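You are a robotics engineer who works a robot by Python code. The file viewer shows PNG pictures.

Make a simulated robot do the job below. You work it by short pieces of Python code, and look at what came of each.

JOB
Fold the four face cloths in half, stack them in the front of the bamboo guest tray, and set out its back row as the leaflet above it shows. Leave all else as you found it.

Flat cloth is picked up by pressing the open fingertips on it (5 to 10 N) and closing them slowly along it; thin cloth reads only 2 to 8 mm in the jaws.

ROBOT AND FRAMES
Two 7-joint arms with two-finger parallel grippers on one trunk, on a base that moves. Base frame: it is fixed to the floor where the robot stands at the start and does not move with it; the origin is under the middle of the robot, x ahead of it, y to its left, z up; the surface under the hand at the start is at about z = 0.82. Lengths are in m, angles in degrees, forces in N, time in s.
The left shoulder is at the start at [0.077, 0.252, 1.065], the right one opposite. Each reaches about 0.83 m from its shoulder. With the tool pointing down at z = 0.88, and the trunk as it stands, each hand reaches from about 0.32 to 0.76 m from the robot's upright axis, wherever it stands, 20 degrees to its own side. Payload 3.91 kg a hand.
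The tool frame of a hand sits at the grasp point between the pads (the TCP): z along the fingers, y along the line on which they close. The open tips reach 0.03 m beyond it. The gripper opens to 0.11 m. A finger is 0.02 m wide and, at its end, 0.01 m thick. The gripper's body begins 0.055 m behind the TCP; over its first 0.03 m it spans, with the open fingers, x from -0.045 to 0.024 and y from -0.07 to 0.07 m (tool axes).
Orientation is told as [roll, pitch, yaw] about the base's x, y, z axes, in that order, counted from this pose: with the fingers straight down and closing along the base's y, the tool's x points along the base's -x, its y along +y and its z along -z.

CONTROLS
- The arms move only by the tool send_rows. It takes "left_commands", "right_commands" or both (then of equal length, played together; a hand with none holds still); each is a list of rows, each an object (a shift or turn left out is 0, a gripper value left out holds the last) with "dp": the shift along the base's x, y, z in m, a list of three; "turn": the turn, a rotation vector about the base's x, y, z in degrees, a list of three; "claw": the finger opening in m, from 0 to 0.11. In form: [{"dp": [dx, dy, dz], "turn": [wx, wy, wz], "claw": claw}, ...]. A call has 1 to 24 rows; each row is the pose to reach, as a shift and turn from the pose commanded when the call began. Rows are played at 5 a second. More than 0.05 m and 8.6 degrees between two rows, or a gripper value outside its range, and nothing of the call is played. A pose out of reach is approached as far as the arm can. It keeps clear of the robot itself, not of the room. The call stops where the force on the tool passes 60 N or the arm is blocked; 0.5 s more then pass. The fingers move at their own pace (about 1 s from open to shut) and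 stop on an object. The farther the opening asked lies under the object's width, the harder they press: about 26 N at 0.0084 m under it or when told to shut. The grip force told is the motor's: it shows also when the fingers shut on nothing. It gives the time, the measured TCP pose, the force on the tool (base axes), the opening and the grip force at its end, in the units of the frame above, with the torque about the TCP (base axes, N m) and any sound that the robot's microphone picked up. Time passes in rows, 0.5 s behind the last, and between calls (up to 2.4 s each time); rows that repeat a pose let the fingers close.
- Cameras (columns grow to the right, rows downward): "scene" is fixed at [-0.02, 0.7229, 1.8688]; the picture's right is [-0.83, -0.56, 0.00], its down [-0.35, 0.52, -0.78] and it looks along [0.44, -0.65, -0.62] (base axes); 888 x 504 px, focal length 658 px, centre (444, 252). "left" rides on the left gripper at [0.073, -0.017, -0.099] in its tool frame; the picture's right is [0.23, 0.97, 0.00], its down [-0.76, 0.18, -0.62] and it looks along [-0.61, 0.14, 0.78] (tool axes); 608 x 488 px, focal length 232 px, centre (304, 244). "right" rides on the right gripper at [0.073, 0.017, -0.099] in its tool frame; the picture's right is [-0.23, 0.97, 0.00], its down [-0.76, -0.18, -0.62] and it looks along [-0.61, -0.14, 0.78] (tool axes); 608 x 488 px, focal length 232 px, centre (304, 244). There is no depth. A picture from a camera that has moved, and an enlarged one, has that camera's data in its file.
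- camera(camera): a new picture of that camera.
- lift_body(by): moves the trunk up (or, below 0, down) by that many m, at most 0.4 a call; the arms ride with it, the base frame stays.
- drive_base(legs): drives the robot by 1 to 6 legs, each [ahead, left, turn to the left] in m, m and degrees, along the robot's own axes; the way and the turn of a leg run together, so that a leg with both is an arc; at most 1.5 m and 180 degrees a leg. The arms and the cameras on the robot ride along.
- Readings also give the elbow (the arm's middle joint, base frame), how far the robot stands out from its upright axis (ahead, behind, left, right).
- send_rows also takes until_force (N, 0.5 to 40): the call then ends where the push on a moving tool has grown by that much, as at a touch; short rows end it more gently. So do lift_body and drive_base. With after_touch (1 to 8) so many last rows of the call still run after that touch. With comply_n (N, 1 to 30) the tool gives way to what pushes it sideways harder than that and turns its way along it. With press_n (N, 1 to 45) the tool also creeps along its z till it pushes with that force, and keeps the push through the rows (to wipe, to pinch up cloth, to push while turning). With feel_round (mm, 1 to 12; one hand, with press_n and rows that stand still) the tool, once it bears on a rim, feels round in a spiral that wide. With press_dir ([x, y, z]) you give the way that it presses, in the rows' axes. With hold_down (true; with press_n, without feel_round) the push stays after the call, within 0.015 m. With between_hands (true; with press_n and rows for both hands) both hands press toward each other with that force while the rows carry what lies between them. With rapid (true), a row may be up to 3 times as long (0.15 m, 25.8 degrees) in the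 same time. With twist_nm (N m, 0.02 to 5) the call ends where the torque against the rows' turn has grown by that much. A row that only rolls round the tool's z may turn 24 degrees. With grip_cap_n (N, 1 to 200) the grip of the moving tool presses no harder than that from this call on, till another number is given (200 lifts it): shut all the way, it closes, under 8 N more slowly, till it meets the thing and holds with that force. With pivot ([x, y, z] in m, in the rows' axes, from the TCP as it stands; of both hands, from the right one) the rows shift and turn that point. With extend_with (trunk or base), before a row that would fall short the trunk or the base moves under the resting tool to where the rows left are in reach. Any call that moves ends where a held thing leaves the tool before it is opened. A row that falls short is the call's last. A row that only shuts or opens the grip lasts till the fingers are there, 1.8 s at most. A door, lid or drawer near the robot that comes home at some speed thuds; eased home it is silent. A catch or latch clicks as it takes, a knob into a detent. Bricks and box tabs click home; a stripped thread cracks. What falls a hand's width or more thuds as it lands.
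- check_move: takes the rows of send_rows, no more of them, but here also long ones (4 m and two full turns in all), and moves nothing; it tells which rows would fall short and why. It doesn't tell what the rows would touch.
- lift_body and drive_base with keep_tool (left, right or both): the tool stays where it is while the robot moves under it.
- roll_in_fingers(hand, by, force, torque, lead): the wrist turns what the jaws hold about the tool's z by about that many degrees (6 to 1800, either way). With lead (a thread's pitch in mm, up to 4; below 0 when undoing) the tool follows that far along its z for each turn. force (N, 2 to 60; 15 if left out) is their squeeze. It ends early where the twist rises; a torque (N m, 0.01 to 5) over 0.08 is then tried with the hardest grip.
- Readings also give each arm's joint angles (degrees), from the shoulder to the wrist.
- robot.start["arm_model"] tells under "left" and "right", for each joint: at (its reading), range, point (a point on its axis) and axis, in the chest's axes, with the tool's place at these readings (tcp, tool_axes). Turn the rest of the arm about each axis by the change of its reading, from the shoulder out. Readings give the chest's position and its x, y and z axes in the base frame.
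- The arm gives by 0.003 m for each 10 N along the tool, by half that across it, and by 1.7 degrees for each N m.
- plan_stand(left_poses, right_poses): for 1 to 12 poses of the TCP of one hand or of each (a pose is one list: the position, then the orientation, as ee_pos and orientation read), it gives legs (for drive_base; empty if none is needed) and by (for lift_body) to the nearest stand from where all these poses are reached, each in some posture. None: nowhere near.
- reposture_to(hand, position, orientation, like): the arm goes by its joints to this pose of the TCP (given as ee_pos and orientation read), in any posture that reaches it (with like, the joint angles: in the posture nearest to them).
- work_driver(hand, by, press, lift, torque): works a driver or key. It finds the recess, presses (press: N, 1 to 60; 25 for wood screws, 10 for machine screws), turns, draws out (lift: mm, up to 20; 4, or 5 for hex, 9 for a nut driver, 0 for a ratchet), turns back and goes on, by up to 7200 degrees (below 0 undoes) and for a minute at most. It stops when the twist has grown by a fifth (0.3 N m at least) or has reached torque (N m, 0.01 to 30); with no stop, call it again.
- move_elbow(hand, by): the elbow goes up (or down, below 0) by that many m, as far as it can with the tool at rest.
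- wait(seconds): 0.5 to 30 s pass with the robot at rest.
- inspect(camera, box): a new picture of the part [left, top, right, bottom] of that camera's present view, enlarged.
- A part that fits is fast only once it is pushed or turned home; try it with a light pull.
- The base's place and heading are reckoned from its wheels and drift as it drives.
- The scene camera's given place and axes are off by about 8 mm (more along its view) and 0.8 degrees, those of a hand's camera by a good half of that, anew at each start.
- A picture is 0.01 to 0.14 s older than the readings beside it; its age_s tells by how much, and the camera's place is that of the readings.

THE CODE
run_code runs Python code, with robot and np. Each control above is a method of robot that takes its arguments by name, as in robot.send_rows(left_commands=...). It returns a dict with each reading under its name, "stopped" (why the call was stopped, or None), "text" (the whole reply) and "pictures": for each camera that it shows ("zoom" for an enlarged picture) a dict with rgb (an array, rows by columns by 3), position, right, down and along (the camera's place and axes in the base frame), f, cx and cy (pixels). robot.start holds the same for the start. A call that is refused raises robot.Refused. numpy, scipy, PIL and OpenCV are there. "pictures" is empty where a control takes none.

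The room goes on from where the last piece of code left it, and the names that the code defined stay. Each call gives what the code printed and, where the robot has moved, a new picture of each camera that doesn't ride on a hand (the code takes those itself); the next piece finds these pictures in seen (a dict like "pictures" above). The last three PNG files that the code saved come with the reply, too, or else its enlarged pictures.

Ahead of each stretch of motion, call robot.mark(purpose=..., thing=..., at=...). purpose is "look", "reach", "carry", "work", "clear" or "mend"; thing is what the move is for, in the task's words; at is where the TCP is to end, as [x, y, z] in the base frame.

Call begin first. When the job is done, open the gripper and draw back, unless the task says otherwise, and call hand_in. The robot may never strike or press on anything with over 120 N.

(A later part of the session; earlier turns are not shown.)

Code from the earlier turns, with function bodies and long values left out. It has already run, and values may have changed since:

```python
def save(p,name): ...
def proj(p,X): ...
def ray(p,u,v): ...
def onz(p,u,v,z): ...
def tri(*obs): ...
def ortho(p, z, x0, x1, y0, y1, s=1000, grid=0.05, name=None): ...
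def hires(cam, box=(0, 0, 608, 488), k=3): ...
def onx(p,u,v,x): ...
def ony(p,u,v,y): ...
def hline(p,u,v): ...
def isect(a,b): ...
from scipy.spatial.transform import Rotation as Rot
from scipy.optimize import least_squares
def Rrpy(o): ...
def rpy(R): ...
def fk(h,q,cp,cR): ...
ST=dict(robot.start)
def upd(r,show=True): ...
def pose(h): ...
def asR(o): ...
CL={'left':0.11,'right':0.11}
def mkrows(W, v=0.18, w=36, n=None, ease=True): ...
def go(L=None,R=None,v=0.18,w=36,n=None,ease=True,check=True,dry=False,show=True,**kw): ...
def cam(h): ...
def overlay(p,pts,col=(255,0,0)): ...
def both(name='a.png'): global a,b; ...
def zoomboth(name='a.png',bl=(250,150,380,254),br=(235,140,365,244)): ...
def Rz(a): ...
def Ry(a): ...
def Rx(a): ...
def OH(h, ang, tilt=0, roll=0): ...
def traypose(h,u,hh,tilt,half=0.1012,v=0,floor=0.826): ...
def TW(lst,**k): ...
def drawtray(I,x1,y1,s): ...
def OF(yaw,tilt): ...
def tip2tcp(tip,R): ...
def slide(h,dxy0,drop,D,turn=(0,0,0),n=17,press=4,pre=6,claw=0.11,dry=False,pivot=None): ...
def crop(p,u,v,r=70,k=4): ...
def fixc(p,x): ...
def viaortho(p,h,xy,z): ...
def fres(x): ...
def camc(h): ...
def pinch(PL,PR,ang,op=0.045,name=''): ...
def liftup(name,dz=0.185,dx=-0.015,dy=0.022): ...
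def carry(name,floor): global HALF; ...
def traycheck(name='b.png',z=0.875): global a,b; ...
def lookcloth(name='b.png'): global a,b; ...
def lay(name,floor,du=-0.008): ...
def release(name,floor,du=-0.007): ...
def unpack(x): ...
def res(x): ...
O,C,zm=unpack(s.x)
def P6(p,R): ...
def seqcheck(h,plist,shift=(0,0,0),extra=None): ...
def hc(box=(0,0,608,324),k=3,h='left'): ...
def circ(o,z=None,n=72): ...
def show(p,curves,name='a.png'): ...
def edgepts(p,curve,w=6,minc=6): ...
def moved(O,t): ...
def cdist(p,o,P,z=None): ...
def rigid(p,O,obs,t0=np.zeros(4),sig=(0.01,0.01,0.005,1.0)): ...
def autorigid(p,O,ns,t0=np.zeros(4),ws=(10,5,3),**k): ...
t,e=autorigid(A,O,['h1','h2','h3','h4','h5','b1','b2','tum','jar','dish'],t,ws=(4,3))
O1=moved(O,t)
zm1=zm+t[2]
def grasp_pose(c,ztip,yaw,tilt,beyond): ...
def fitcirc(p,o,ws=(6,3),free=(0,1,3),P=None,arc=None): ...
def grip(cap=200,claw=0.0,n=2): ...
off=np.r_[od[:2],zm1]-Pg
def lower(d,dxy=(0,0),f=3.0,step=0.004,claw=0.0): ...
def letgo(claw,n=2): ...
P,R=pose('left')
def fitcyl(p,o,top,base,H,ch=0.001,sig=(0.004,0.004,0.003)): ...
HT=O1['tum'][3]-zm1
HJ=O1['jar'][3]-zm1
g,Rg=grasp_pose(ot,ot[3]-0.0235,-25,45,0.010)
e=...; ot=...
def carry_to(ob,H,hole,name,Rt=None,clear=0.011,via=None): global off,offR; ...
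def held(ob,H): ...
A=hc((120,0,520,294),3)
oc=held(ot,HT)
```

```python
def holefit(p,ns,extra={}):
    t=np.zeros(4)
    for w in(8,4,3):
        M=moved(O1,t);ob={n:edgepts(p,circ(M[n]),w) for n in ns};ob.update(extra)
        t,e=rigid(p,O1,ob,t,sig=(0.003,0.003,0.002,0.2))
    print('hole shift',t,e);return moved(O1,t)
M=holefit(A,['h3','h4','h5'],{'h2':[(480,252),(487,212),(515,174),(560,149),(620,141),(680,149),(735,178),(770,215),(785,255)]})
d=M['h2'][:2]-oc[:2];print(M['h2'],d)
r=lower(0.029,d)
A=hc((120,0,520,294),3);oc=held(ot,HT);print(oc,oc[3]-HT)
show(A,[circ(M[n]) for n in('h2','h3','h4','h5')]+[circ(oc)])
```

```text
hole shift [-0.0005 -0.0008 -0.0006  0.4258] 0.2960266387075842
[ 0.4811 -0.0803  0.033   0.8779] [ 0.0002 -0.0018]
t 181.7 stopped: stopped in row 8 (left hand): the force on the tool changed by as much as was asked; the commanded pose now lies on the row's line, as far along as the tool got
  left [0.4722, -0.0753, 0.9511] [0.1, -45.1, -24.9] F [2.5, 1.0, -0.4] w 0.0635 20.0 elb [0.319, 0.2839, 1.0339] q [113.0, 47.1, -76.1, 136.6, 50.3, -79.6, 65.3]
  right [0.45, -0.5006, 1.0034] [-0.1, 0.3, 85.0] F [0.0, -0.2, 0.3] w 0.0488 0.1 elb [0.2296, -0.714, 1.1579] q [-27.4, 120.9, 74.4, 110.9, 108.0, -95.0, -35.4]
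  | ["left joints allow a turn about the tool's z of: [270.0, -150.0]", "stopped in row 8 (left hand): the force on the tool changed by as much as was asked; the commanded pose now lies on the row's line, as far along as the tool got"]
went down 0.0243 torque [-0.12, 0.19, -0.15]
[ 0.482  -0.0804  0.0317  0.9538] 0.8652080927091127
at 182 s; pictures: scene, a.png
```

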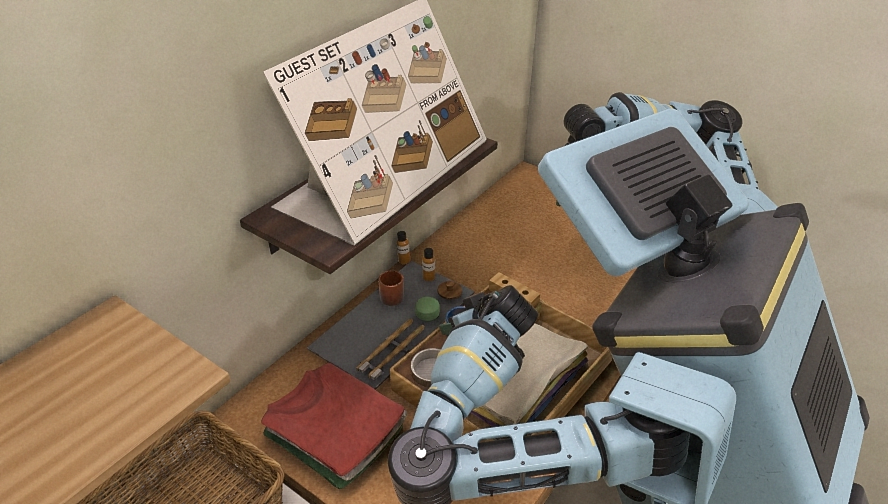

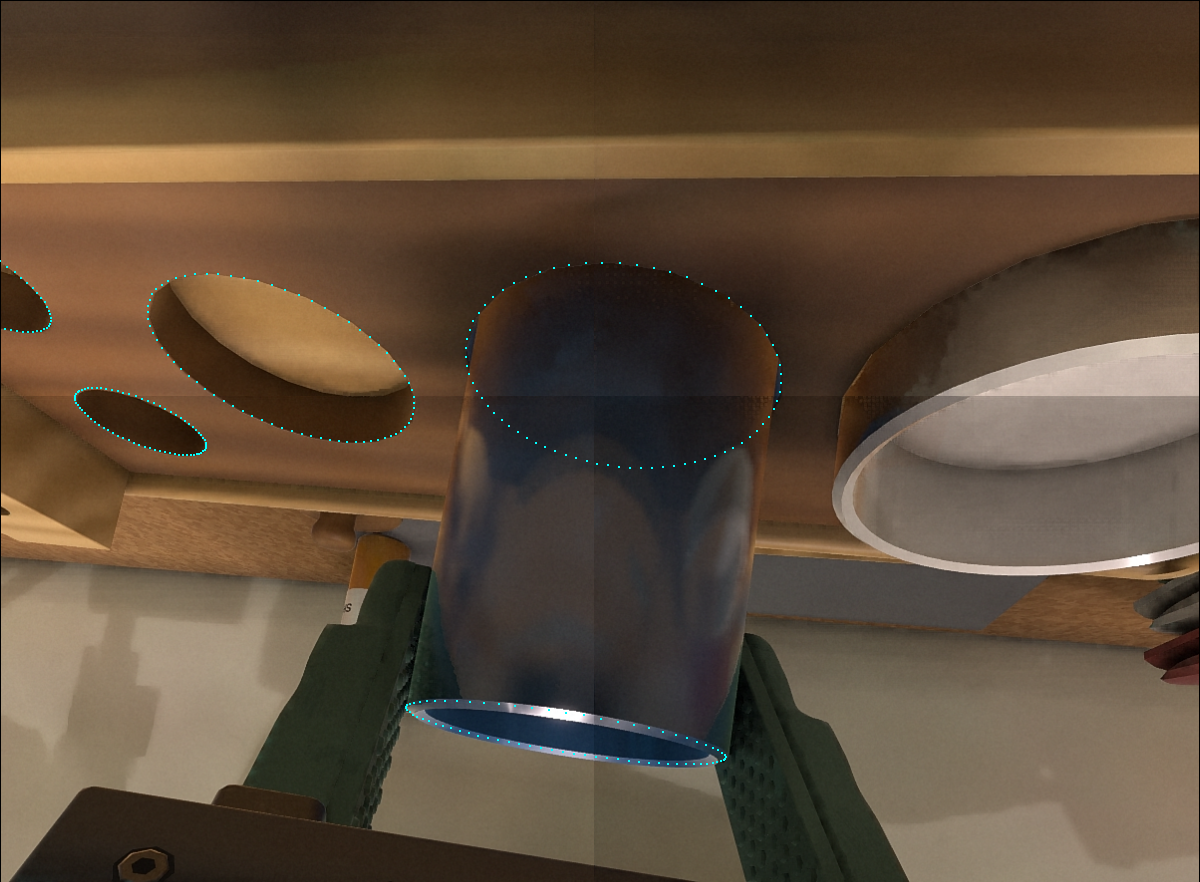

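```python
def sd_cyl(X,c,R,z0,z1):
    d=np.c_[np.linalg.norm(X[:,:2]-np.asarray(c)[:2],axis=1)-R,np.maximum(z0-X[:,2],X[:,2]-z1)]
    return np.linalg.norm(np.maximum(d,0),axis=1)+np.minimum(d.max(1),0)
def sd_box(X,c,half,yaw=0):
    d=abs((X-np.asarray(c))@Rz(yaw))-np.asarray(half)
    return np.linalg.norm(np.maximum(d,0),axis=1)+np.minimum(d.max(1),0)
CY={'dish':(O1['h1'][:2],.042,.864,.8935),'tum':((0.481,-0.080),.032,.864,.9535),'jar':(O1['jar'][:2],.028,.83,.8905),'soap':((0.618,-0.155),.027,.83,.862),
    'lid':((0.612,-0.24),.028,.83,.845),'knob':((0.612,-0.24),.009,.83,.864),'bot1':((0.685,-0.26),.015,.83,.917),'bot2':((0.775,-0.277),.016,.83,.917)}
BX={'tray':((0.40,-0.104,0.85),(0.155,0.178,0.031),-5.5),'block':((0.46,-0.265,0.89),(0.054,0.018,0.017),-5.5),'stack':((0.34,-0.097,0.86),(0.068,0.13,0.022),-5),
    'shelf':((0.69,-0.105,1.20),(0.11,0.25,0.026),-2.2),'wall':((0.89,-0.1,1),(0.1,1,1),-2.2),'shirts':((0.59,0.21,0.85),(0.11,0.105,0.03),-2),'table':((0.5,-0.25,0.78),(0.3,0.6,0.05),-2.2),
    'br1':((0.598,-0.018,0.845),(0.006,0.09,0.007),-2.3),'br2':((0.63,-0.018,0.845),(0.006,0.09,0.007),-2.3),'brk1':((0.76,0.085,1.13),(0.05,0.012,0.05),0),'brk2':((0.745,-0.29,1.13),(0.05,0.012,0.05),0)}
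def boxpts(lo,hi,s=0.006):
    g=np.stack(np.meshgrid(*[np.linspace(a,b,max(2,int((b-a)/s)+1)) for a,b in zip(lo,hi)]),-1).reshape(-1,3)
    return g[(np.isclose(g,lo)|np.isclose(g,hi)).any(1)]
BODY=np.vstack([boxpts((-.045,-.07,-.085),(.024,.07,-.055)),boxpts((-.045,-.06,-.13),(.04,.06,-.085))])
def elbow_est(w):
    sh=np.array(ST['chest position'])+np.array(ST['chest axes']).T@np.array([0.02,0.252,0]);d=w-sh;L=min(np.linalg.norm(d),0.645);u=d/np.linalg.norm(d)
    aa=(0.3347**2-0.3115**2+L*L)/(2*L);rr=np.sqrt(max(0.3347**2-aa*aa,1e-6));e1=np.cross([0,0,1],u);e1/=np.linalg.norm(e1);e2=np.cross(u,e1)
    c=sh+aa*u;sn=np.clip((1.035+0.45*(w[2]-1.05)-c[2])/(rr*e2[2]),-.7,.7);return c+rr*(np.sqrt(1-sn*sn)*e1+sn*e2)
def parts(P,R,w):
    F=np.vstack([boxpts((-.01,w/2,.015),(.01,w/2+.0105,.03),.003),boxpts((-.011,w/2,-.055),(.011,w/2+.017,.015),.004)]);F=np.vstack([F,F*[1,-1,1]])
    W=P-0.19*R[:,2];E=elbow_est(W);u=(E-W)/np.linalg.norm(E-W)
    return {'fing':(P+F@R.T,0),'body':(P+BODY@R.T,0),'cam':(P+np.array([[.078,-.017,-.105],[.05,-.01,-.125]])@R.T,0.025),'wrist':(np.array([W,W+0.045*R[:,2]]),0.052),
            'fore':(W+np.linspace(0.09,0.17,5)[:,None]*u,0.064),'elbow':(np.array([E,E-0.07*u]),0.07)}
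def clearance(rows,skip=(),lim=0.02,heldpts=None):
    P0,R0_=pose('left');best={};prev=None
    seq=[(np.zeros(3),np.zeros(3),CL['left'] or ST['left_width'])]+[(np.array(x['dp']),np.array(x.get('turn',[0,0,0])),x.get('claw',0) or ST['left_width']) for x in rows]
    for i in range(1,len(seq)):
        for f in(0.5,1):
            dp,tv,w=[a*(1-f)+b*f for a,b in zip(seq[i-1],seq[i])];P=P0+dp;R=Rot.from_rotvec(tv,degrees=True).as_matrix()@R0_
            pp=parts(P,R,w)
            if heldpts is not None: pp['held']=(P+heldpts@R.T,0)
            for pn,(X,rad) in pp.items():
                for on in list(CY)+list(BX):
                    if on in skip or (pn,on) in skip: continue
                    d=(sd_cyl(X,*CY[on]) if on in CY else sd_box(X,*BX[on])).min()-rad
                    if d<best.get((pn,on),(lim,))[0]: best[pn,on]=(d,i)
    print('close:',[(k,round(float(v[0]),4),v[1]) for k,v in sorted(best.items(),key=lambda kv:kv[1][0])]);return best
def plan(wp,v=0.14,w=36,**k):
    rows=go(L=wp,v=v,w=w,dry=True);return clearance(rows['left_commands'],**k)
g,Rg=grasp_pose(O1['jar'],0.8635,-8,30,0.006);print(g)
P,R=pose('left');CL['left']=0.078
WP=[(P+[-0.014,0.007,0.038],R,0.078),([0.49,-0.145,0.995],OF(-14,37),0.078),([0.60,-0.168,0.938],OF(-8,30),0.078),(g-0.035*Rg[:,2],Rg,0.078),(g,Rg,0.078)]
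plan(WP);
```

```text
[ 0.704  -0.1513  0.8895]
CHECK 16 every row is in reach
close: [(('fing', 'tum'), 0.005, 1), (('fing', 'jar'), 0.0103, 15)]
at 182 s; pictures: scene
```

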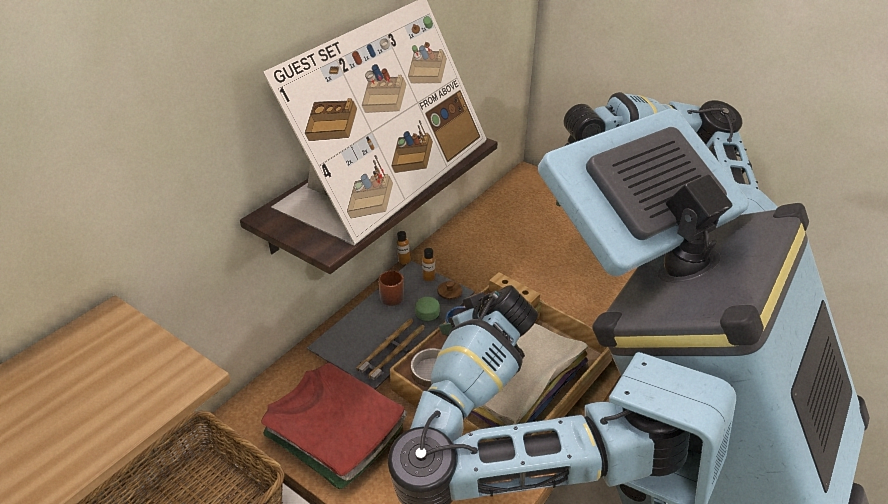

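```python
robot.mark(purpose='clear',thing='blue tumbler',at=list(WP[0][0]))
letgo(0.078,1)
robot.mark(purpose='reach',thing='red jar',at=list(g))
r=go(L=WP[:-1],v=0.13)
A=hc((0,0,608,324),3);show(A,[circ(O1['jar']),circ(O1['jar'],zm1)])
```

```text
t 185.9 stopped: None
  left [0.6869, -0.148, 0.9205] [-0.2, -29.8, -7.8] F [1.1, 0.2, -0.8] w 0.0776 0.0 elb [0.401, 0.1042, 1.0472] q [118.0, 12.8, -79.2, 69.4, 60.4, -77.9, 49.6]
  right [0.4501, -0.5005, 1.0035] [-0.1, 0.3, 85.0] F [-0.5, 0.0, 0.0] w 0.0488 0.0 elb [0.2296, -0.714, 1.1579] q [-27.3, 120.9, 74.4, 110.9, 108.0, -95.1, -35.4]
  | ["left joints allow a turn about the tool's z of: [220.0, -160.0]"]
at 186 s; pictures: scene, a.png
```

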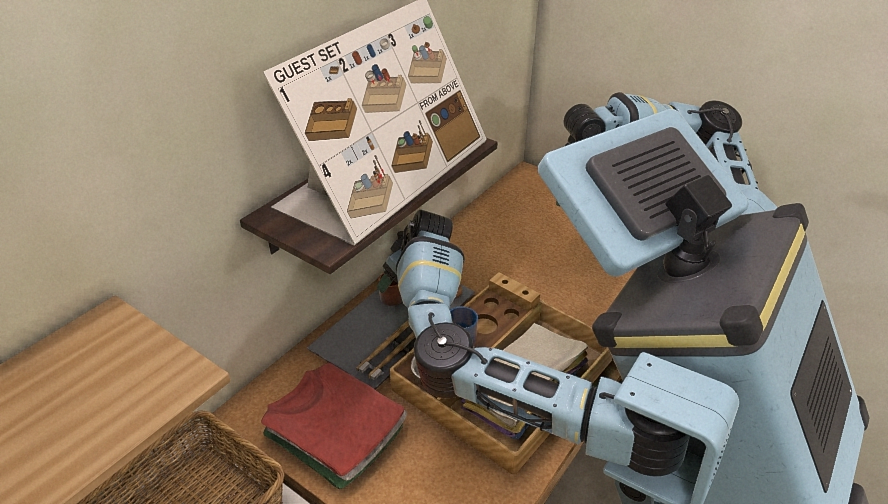

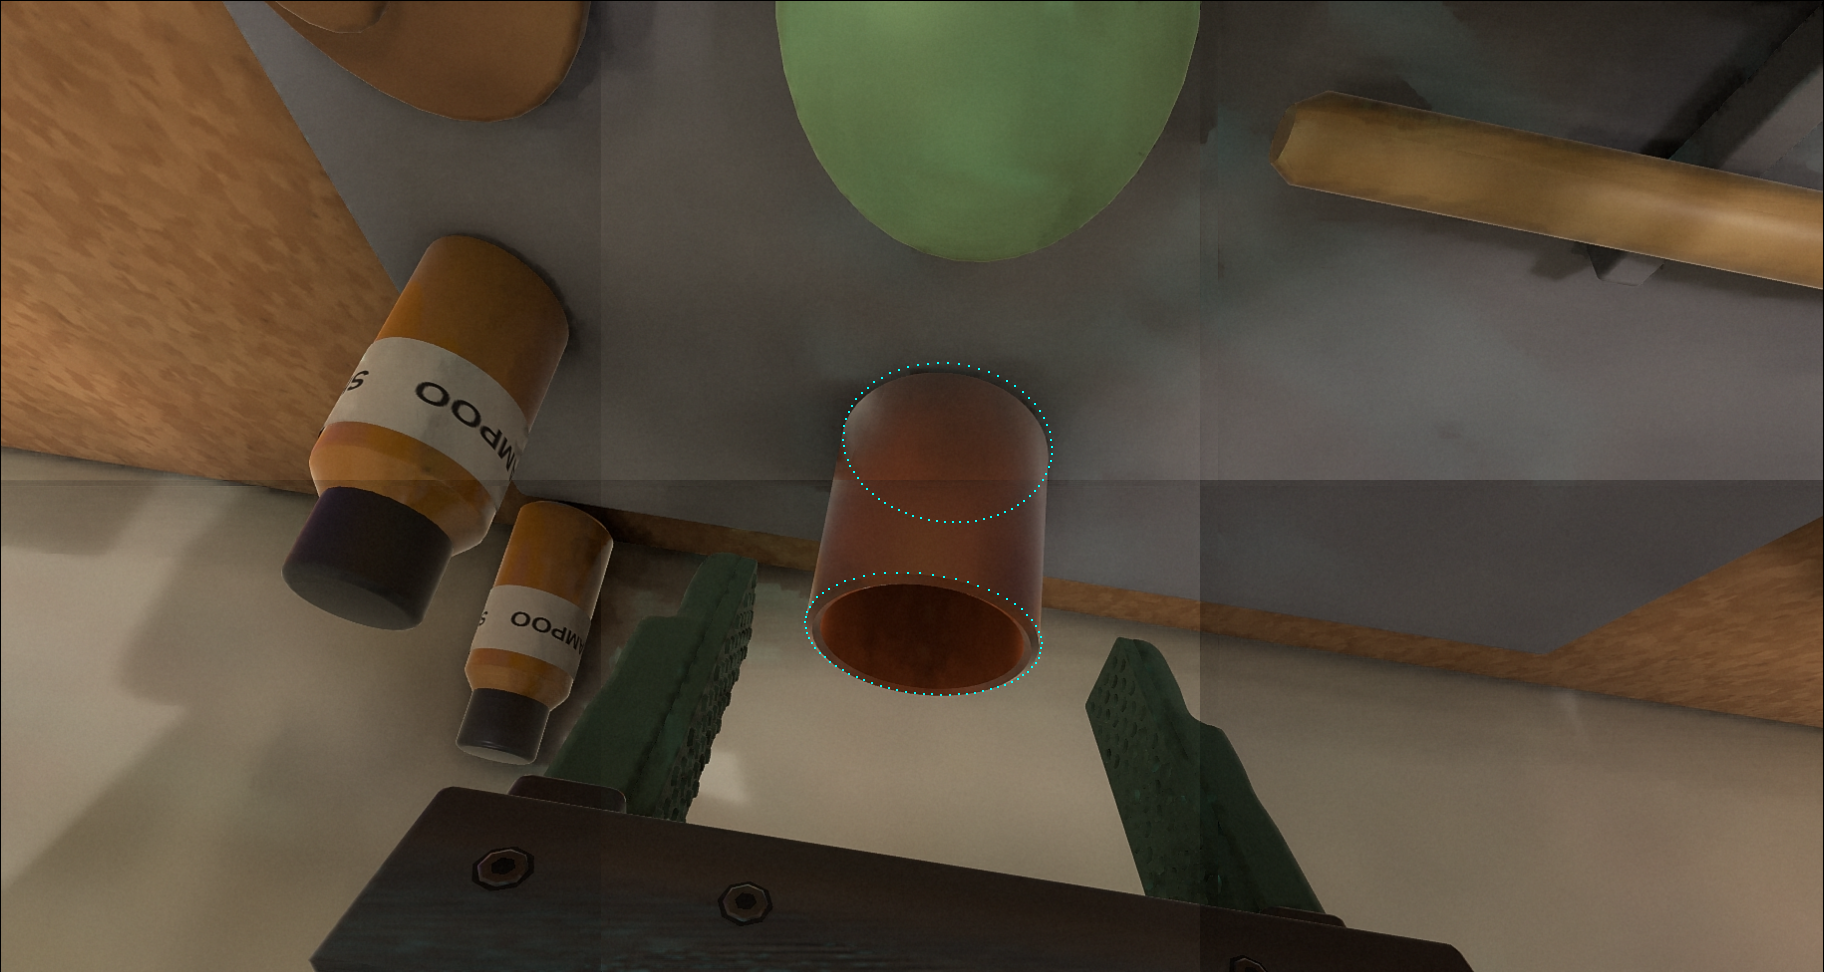

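```python
A_jar=A
oj,e=fitcyl(A,O1['jar'],[(806,620),(825,590),(870,574),(920,574),(980,588),(1025,615),(1042,645),(1020,680),(950,696),(880,688),(825,660)],[(846,420),(875,388),(935,372),(990,382),(1035,415)],HJ);print(oj,e)
g,Rg=grasp_pose(oj,oj[3]-0.0265,-8,30,0.006)
r=go(L=[(g,Rg,0.078)],v=0.08,show=False)
r=grip(22)
A=hc((120,30,520,324),3);show(A,[circ(oj),circ(oj,oj[3]-HJ)])
```

```text
[ 0.7134 -0.1529  0.0278  0.8901] 1.1116821151429068
t 188.7 stopped: None
  left [0.7042, -0.1524, 0.8894] [0.1, -30.2, -8.0] F [1.4, 0.5, -0.8] w 0.0554 20.1 elb [0.401, 0.087, 1.032] q [115.5, 10.0, -80.0, 63.1, 58.4, -73.8, 47.2]
  right [0.4501, -0.5005, 1.0035] [-0.1, 0.3, 85.0] F [-0.5, 0.0, 0.0] w 0.0488 0.0 elb [0.2296, -0.714, 1.1579] q [-27.3, 120.9, 74.4, 110.9, 108.1, -95.1, -35.4]
  | ["left joints allow a turn about the tool's z of: [220.0, -160.0]"]
at 189 s; pictures: scene, a.png
```

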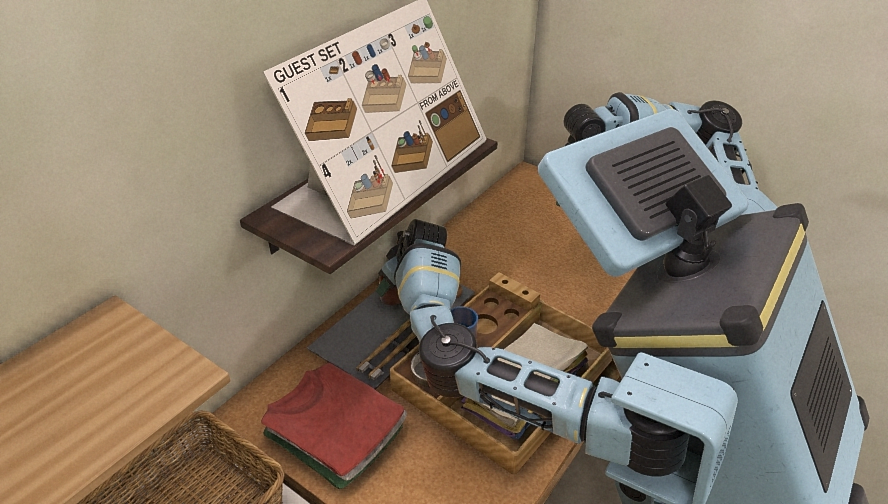

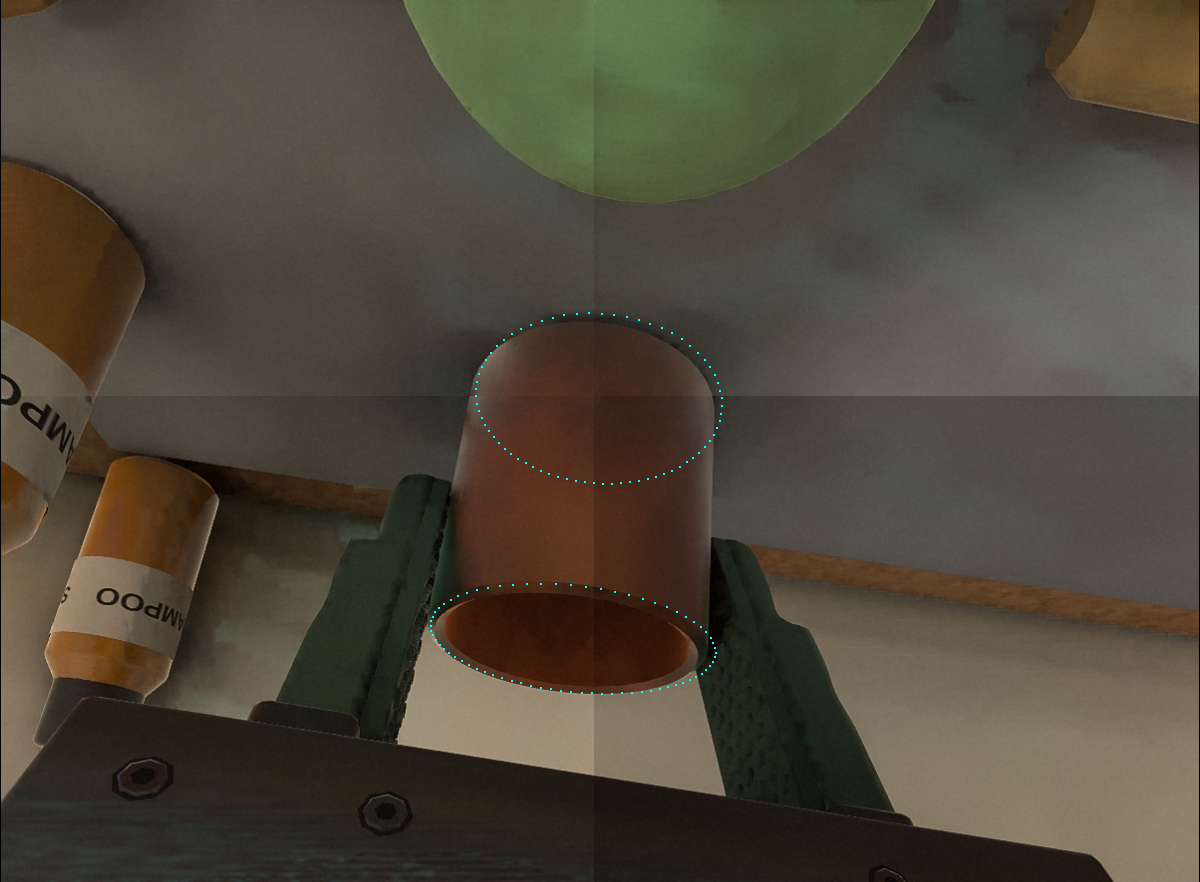

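```python
oj,e=fitcyl(A,oj,[(428,625),(450,598),(500,584),(560,583),(630,596),(685,622),(709,652),(690,680),(620,694),(540,689),(465,665)],[(475,372),(505,340),(570,322),(630,328),(685,355),(712,395)],HJ);print(oj,e)
def cylpts(o,H,P,R):
    X=np.vstack([circ(o,o[3]-H*f,24) for f in(0,.25,.5,.75,1)]);return (X-P)@R
Pg,Rg=pose('left');Rt=OF(50,30);offR=Rg.T@(np.r_[oj[:2],oj[3]-HJ]-Pg)
tgt=np.r_[M['h3'][:2],M['h3'][3]+0.011]-Rt@offR;print(tgt)
WP=[(Pg+[-0.01,0,0.032],OF(-6,30),0),([0.62,-0.168,0.942],OF(12,30),0),([0.525,-0.178,0.953],OF(42,30),0),(tgt,Rt,0)]
plan(WP+[(tgt-[0,0,0.025],Rt,0.068)],v=0.11,skip=['jar'],heldpts=cylpts(oj,HJ,Pg,Rg));
```

```text
[ 0.7143 -0.154   0.0278  0.8898] 1.2020265615858134
[ 0.4661 -0.1651  0.9469]
CHECK 16 every row is in reach
close: [(('held', 'tray'), -0.0172, 16), (('held', 'table'), 0.0062, 1), (('fing', 'tray'), 0.0099, 16), (('held', 'soap'), 0.0148, 4), (('fing', 'tum'), 0.0164, 13), (('held', 'tum'), 0.0181, 14)]
at 189 s; pictures: scene
```

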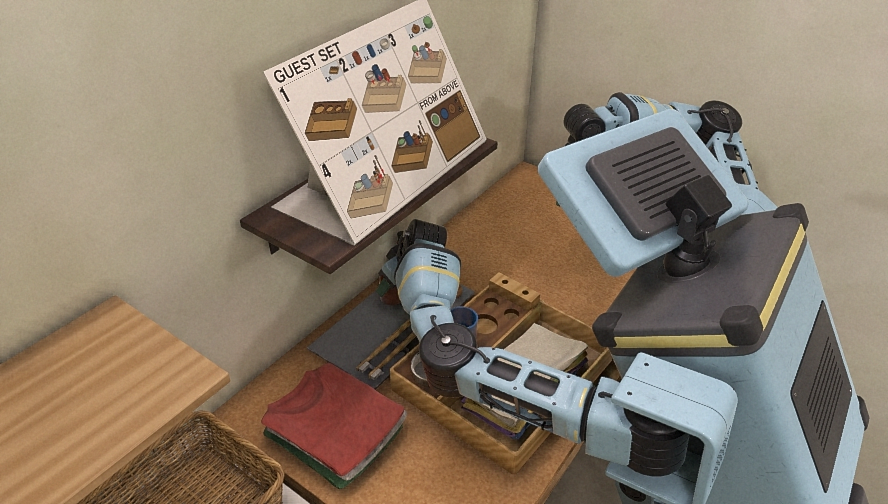

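```python
robot.mark(purpose='carry',thing='red jar',at=list(tgt-[0,0,0.025]))
WP=[(Pg+[-0.01,0,0.032],OF(-6,30),0),([0.615,-0.168,0.945],OF(13,30),0),([0.525,-0.178,0.955],OF(42,30),0),(tgt,Rt,0)]
r=go(L=WP,v=0.11)
A=hc((120,30,520,324),3);oc=held(oj,HJ);print(oc)
show(A,[circ(M[n]) for n in('h3','h4','h5')]+[circ(oc),circ(oc,oc[3]-HJ),circ([0.4811,-0.0803,0.0317,0.9535]),circ(M['h2'])])
```

```text
t 192.2 stopped: None
  left [0.4662, -0.1644, 0.9474] [-0.3, -29.9, 50.0] F [1.3, 0.7, -2.6] w 0.0554 20.4 elb [0.394, 0.0699, 1.1449] q [136.4, 7.1, -96.7, 101.4, 84.9, -106.3, 141.9]
  right [0.4502, -0.5006, 1.0039] [-0.1, 0.3, 84.9] F [0.1, -0.2, 0.0] w 0.0488 0.1 elb [0.2296, -0.714, 1.1579] q [-27.3, 120.9, 74.4, 110.9, 108.0, -95.0, -35.4]
  | ["left joints allow a turn about the tool's z of: [310.0, -30.0]"]
[ 0.473  -0.1571  0.0278  0.9478]
at 192 s; pictures: scene, a.png
```

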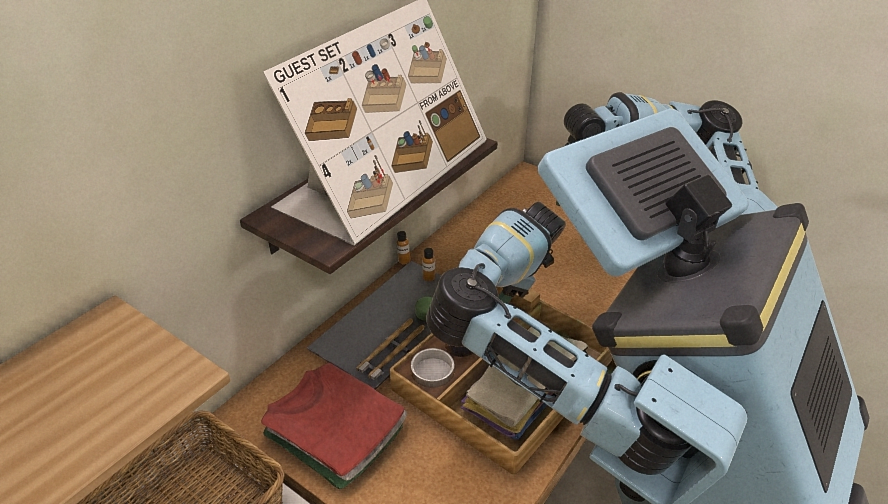

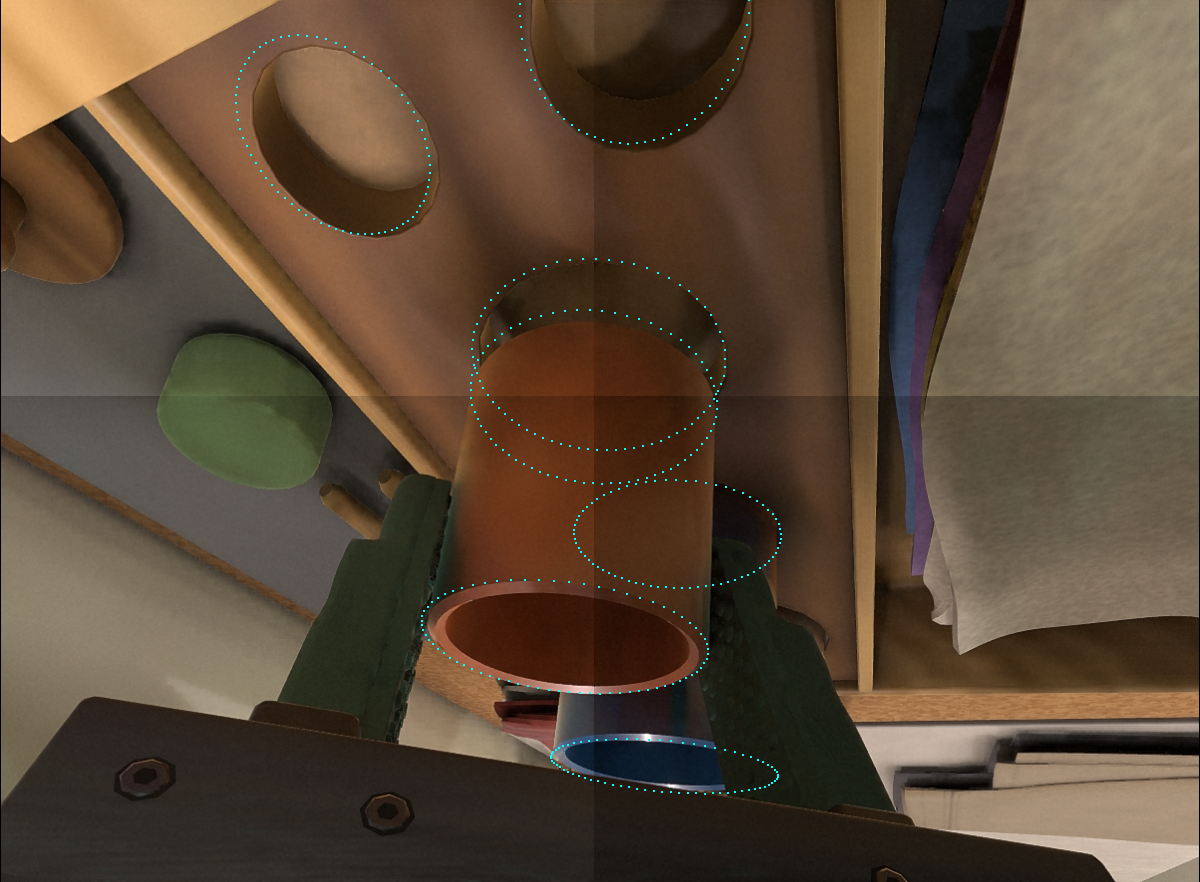

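```python
def holefit(p,ns,extra={},ws=(14,8,4,3)):
    t=np.zeros(4)
    for w in ws:
        Mx=moved(O1,t);ob={n:edgepts(p,circ(Mx[n]),w) for n in ns};ob.update(extra)
        t,e=rigid(p,O1,ob,t,sig=(0.003,0.003,0.002,0.2))
    print('hole shift',t,e);return moved(O1,t)
M3=holefit(A,[],{'h4':[(252,110),(258,72),(282,50),(318,45),(358,56),(398,85),(427,125),(438,170),(432,208),(408,232),(372,238),(330,227),(292,197),(264,155)],
 'h5':[(531,20),(540,75),(565,120),(600,146),(640,151),(680,141),(715,112),(742,70),(753,25)],'h3':[(478,345),(486,313),(510,285),(548,266),(590,260),(635,263),(678,280),(710,310),(725,350)]},ws=(1,))
oc2,e=fitcyl(A,oc,[(428,625),(450,598),(500,584),(560,583),(630,596),(685,622),(709,652),(690,680),(620,694),(540,689),(465,665)],[(475,372),(505,340),(570,322),(630,328),(685,355),(712,395)],HJ);print(oc,oc2,M3['h3'])
show(A,[circ(M3[n]) for n in('h3','h4','h5')]+[circ(oc2),circ(oc2,oc2[3]-HJ)])
```

```text
hole shift [ 0.0004  0.0011 -0.0028  0.1129] 1.1838961284573004
[ 0.473  -0.1571  0.0278  0.9478] [ 0.4735 -0.1553  0.0278  0.9472] [ 0.4733 -0.1552  0.0292  0.8756]
at 192 s; pictures: a.png
```

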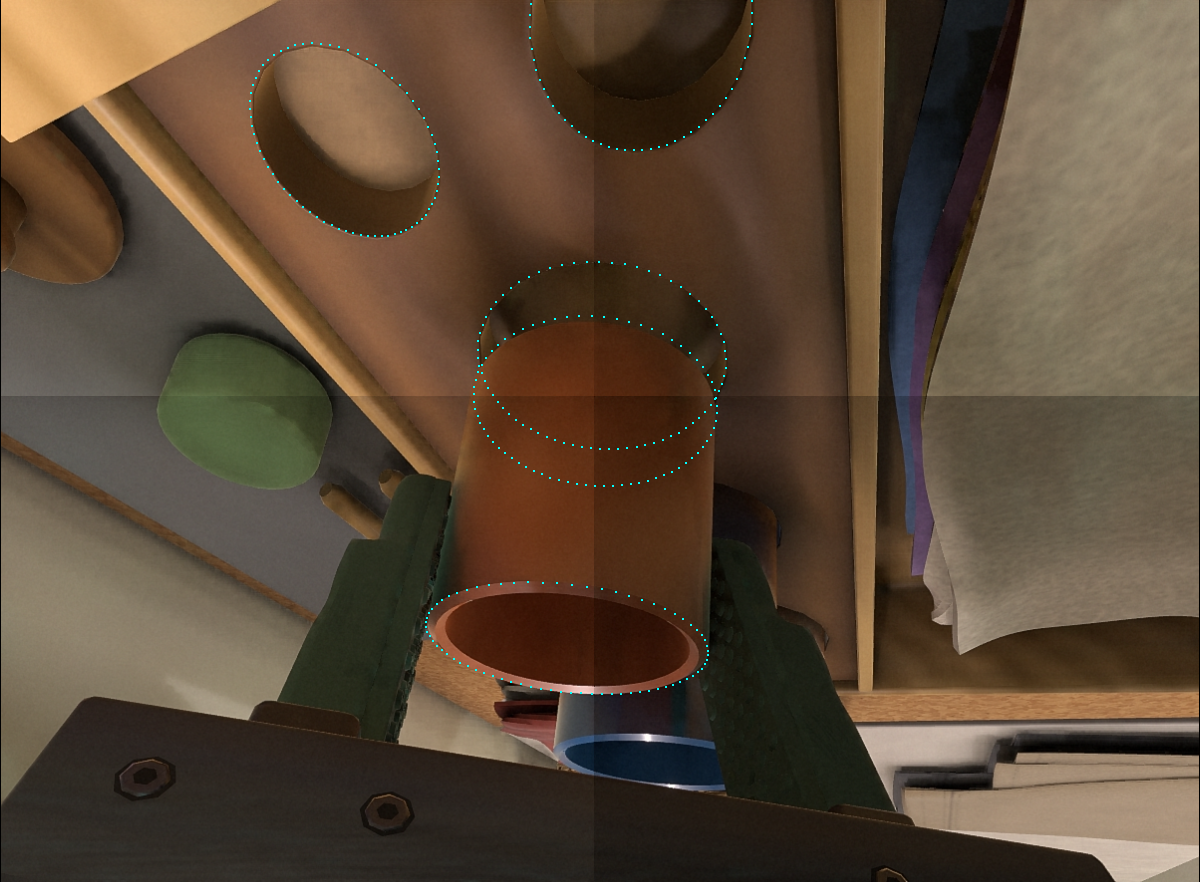

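```python
r=lower(0.031,(0.0001,0.0004))
A=hc((120,30,520,324),3);oc=held(oj,HJ);print(oc,oc[3]-HJ)
show(A,[circ(M3[n]) for n in('h3','h4','h5')])
```

```text
t 194.3 stopped: stopped in row 8 (left hand): the force on the tool changed by as much as was asked; the commanded pose now lies on the row's line, as far along as the tool got
  left [0.4663, -0.1647, 0.9223] [-0.2, -29.9, 49.9] F [1.2, 0.5, -0.8] w 0.0554 20.2 elb [0.3891, 0.062, 1.1621] q [140.2, 5.6, -104.7, 101.8, 87.6, -98.2, 143.6]
  right [0.45, -0.5006, 1.0034] [-0.1, 0.3, 85.0] F [0.1, 0.1, 0.0] w 0.0488 0.0 elb [0.2296, -0.714, 1.1579] q [-27.3, 120.9, 74.4, 110.9, 108.0, -95.1, -35.4]
  | ["left joints allow a turn about the tool's z of: [310.0, -30.0]", "stopped in row 8 (left hand): the force on the tool changed by as much as was asked; the commanded pose now lies on the row's line, as far along as the tool got"]
went down 0.0251 torque [-0.01, 0.11, 0.06]
[ 0.4731 -0.1574  0.0278  0.9227] 0.8642714632046391
at 194 s; pictures: scene, a.png
```

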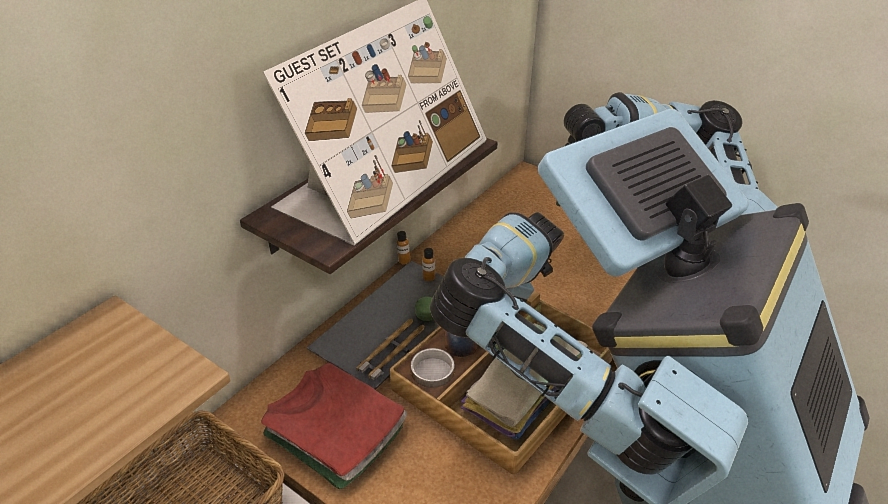

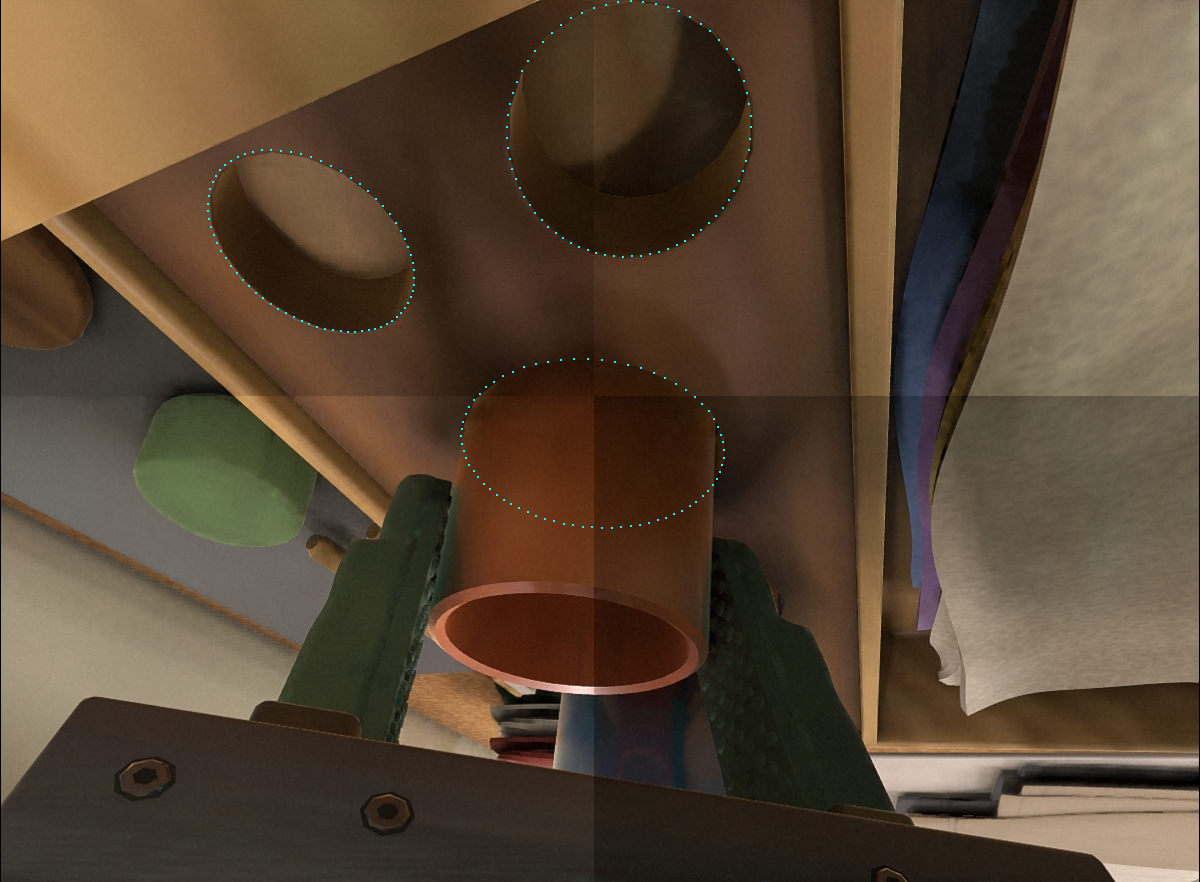

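```python
def toO1(X):
    o=moved({'p':[X[0],X[1],0,X[2]]},t)['p'];return np.array([o[0],o[1],o[3]])
S=C['S']
def fitmulti(obs,x0):
    def f(x): return np.concatenate([cdist(p,x,P)/p['f']*np.linalg.norm(np.r_[x[:2],x[3]]-p['position'])/0.0005 for p,P in obs])
    s=least_squares(f,x0,x_scale=0.001,loss='soft_l1');return s.x,np.median(abs(s.fun))
print('lid disc',fitmulti([(S,[(854,422),(868,392),(895,373),(965,372),(990,390),(1004,420),(985,452),(930,473),(872,453)]),(C['R'],[(81,325),(95,295),(130,284),(300,365),(318,410),(305,450),(260,464),(200,447),(100,372)])],[0.611,-0.237,0.028,0.838]))
print('knob',fitmulti([(S,[(905,383),(912,369),(930,364),(948,369),(956,384),(930,402)]),(C['R'],[(103,398),(110,380),(115,420),(145,437),(175,438),(187,420)])],[0.612,-0.239,0.009,0.853]))
print('soap top',fitmulti([(S,[(722,510),(740,478),(770,463),(800,460),(835,468),(860,490),(867,512)]),(C['R'],[(295,595),(305,630),(345,665),(400,681),(445,677)]),(C['L'],[(325,715),(345,735),(380,738),(430,724),(465,695),(472,675)])],[0.618,-0.153,0.026,0.853]))
print('soap base',fitmulti([(S,[(728,568),(755,595),(795,605),(835,595),(862,568)]),(C['R'],[(365,531),(400,525),(440,535),(490,575),(506,605)]),(C['L'],[(345,615),(385,606),(425,615)])],[0.618,-0.153,0.026,0.832]))
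print(toO1([0.612,-0.239,0.857]),toO1([0.618,-0.153,0.857]))
CY['jar']=((0.473,-0.157),.028,.864,.923)
gl,Rl=grasp_pose((0.6118,-0.2405),0.8495,-65,22,0.003);print(gl)
P,R=pose('left');CL['left']=0.068
WP=[(P-0.045*R[:,2]+[0,0,0.005],R,0.068),([0.50,-0.20,0.985],OF(0,25),0.055),([0.565,-0.212,0.94],OF(-48,22),0.045),(gl-0.035*Rl[:,2],Rl,0.04),(gl,Rl,0.04)]
plan(WP,lim=0.025);
```

```text
lid disc (array([ 0.612 , -0.2387,  0.0297,  0.8366]), np.float64(1.1232663920209611))
knob (array([ 0.6119, -0.238 ,  0.0103,  0.8568]), np.float64(0.6533717359381284))
soap top (array([ 0.6152, -0.1525,  0.0263,  0.856 ]), np.float64(0.7122747925649422))
soap base (array([ 0.6158, -0.1528,  0.0256,  0.8304]), np.float64(0.6550031602918549))
[ 0.6121 -0.241   0.8606] [ 0.6183 -0.155   0.8606]
[ 0.6083 -0.233   0.8773]
CHECK 23 every row is in reach
close: [(('fing', 'lid'), 0.0008, 23), (('fing', 'jar'), 0.0051, 2), (('fing', 'knob'), 0.0103, 22), (('fing', 'tray'), 0.0157, 1), (('fing', 'table'), 0.0158, 23), (('fing', 'tum'), 0.0214, 1), (('cam', 'tum'), 0.0235, 21), (('wrist', 'shelf'), 0.0249, 20)]
at 194 s; pictures: scene
```

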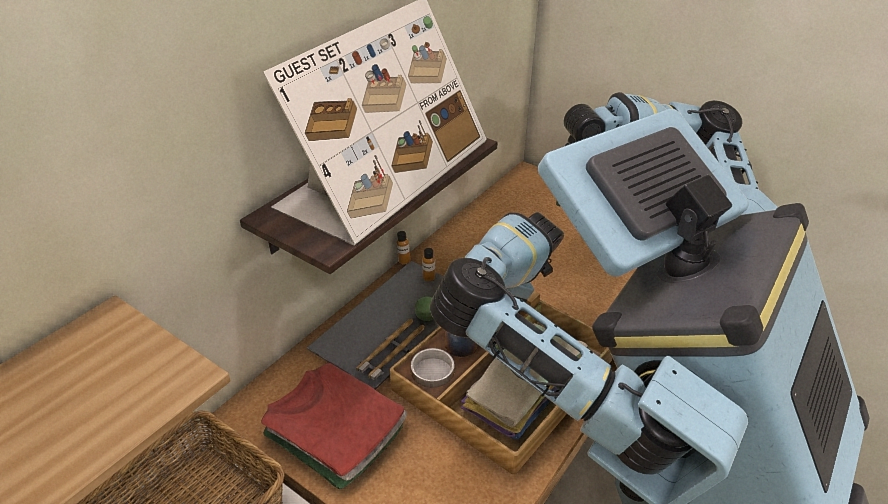

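```python
gl,Rl=grasp_pose((0.6120,-0.2405),0.8505,-72,22,0.003)
WP=[(P-0.045*R[:,2]+[0,0,0.005],R,0.068),([0.50,-0.20,0.985],OF(0,25),0.055),([0.568,-0.212,0.938],OF(-52,22),0.045),(gl-0.033*Rl[:,2],Rl,0.04)]
plan(WP,lim=0.025)
robot.mark(purpose='clear',thing='red jar',at=list(WP[0][0]))
letgo(0.068,1)
robot.mark(purpose='reach',thing='jar lid',at=list(gl))
r=go(L=WP,v=0.13,w=40)
A=hc((120,30,520,324),3);show(A,[circ([0.612,-0.2405,0.0295,0.841]),circ([0.612,-0.2405,0.0095,0.86]),circ([0.6155,-0.1545,0.0263,0.8596])])
```

```text
CHECK 23 every row is in reach
close: [(('fing', 'jar'), 0.0051, 2), (('fing', 'tray'), 0.0156, 1), (('fing', 'knob'), 0.0213, 23), (('fing', 'tum'), 0.0214, 1), (('cam', 'tum'), 0.0225, 21)]
t 200.2 stopped: None
  left [0.6055, -0.2214, 0.909] [0.1, -22.0, -72.0] F [0.3, -0.6, 0.4] w 0.0416 0.1 elb [0.4021, 0.0959, 1.08] q [124.8, 11.5, -90.7, 70.2, 97.4, -69.3, -13.3]
  right [0.45, -0.5005, 1.0035] [-0.1, 0.3, 85.0] F [0.2, -0.1, 0.2] w 0.0488 0.0 elb [0.2296, -0.714, 1.1579] q [-27.2, 120.9, 74.4, 110.9, 108.1, -95.1, -35.4]
  | ["left joints allow a turn about the tool's z of: [150.0, -190.0]"]
at 200 s; pictures: scene, a.png
```

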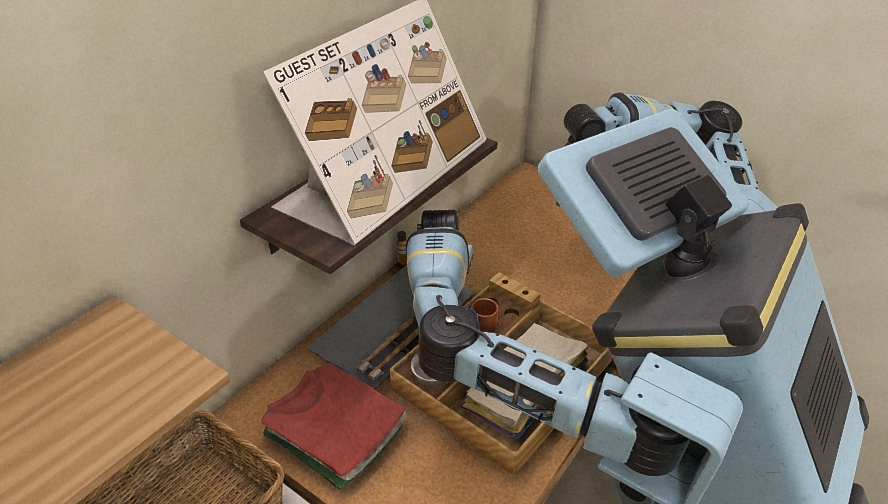

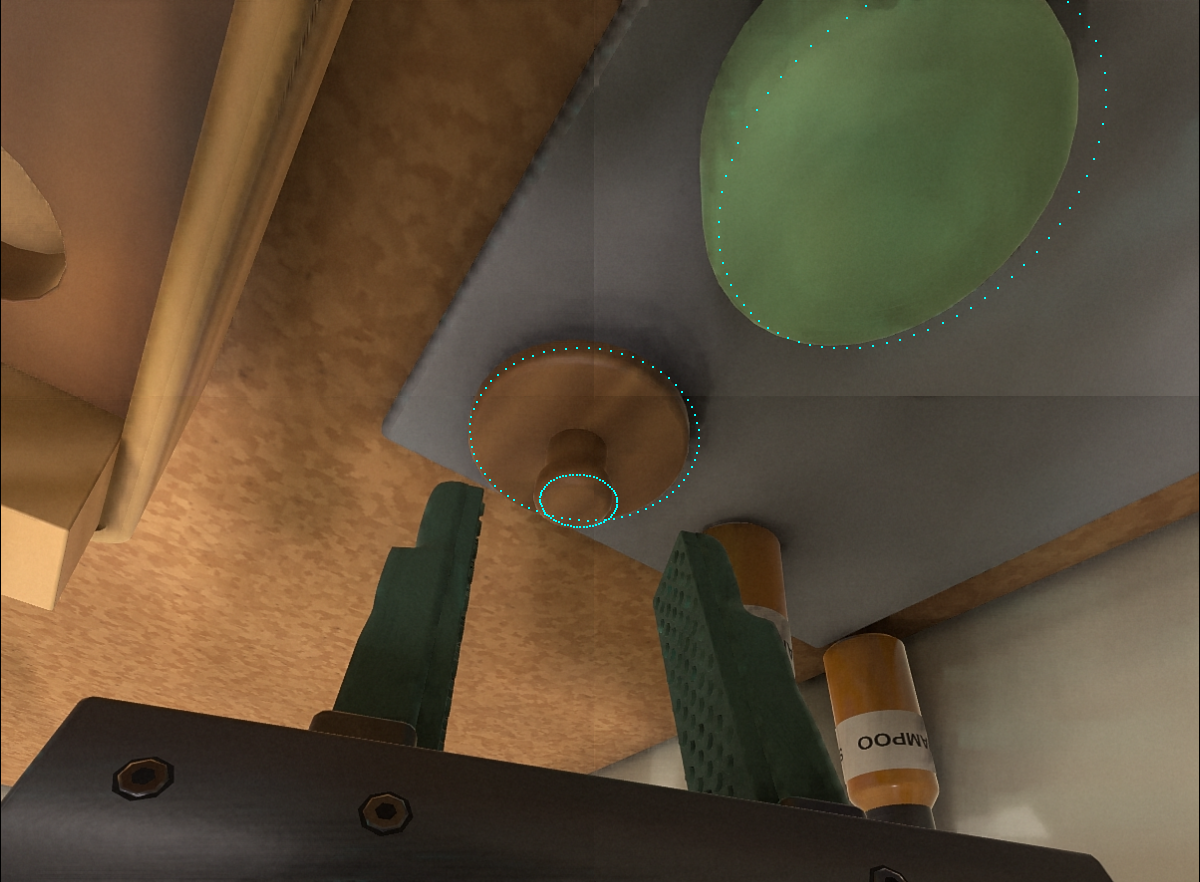

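```python
A_lid=A
gl,Rl=grasp_pose((0.6118,-0.2408),0.850,-72,22,0.003)
r=go(L=[(gl,Rl,0.04)],v=0.07,show=False)
r=grip(18)
A=hc((200,110,420,270),5);show(A,[circ([0.611,-0.2408,0.028,0.841]),circ([0.611,-0.2408,0.0095,0.86])])
```

```text
t 203.0 stopped: None
  left [0.6094, -0.2322, 0.8784] [0.1, -21.9, -71.9] F [0.5, -0.6, 0.7] w 0.0185 15.7 elb [0.403, 0.083, 1.0669] q [122.1, 9.2, -92.7, 67.3, 96.4, -66.2, -14.2]
  right [0.45, -0.5005, 1.0034] [-0.1, 0.3, 85.0] F [0.1, 0.0, 0.4] w 0.0488 0.0 elb [0.2301, -0.7142, 1.159] q [-27.5, 120.8, 74.3, 111.0, 107.9, -94.8, -35.4]
  | ["left joints allow a turn about the tool's z of: [150.0, -190.0]"]
at 203 s; pictures: scene, a.png
```

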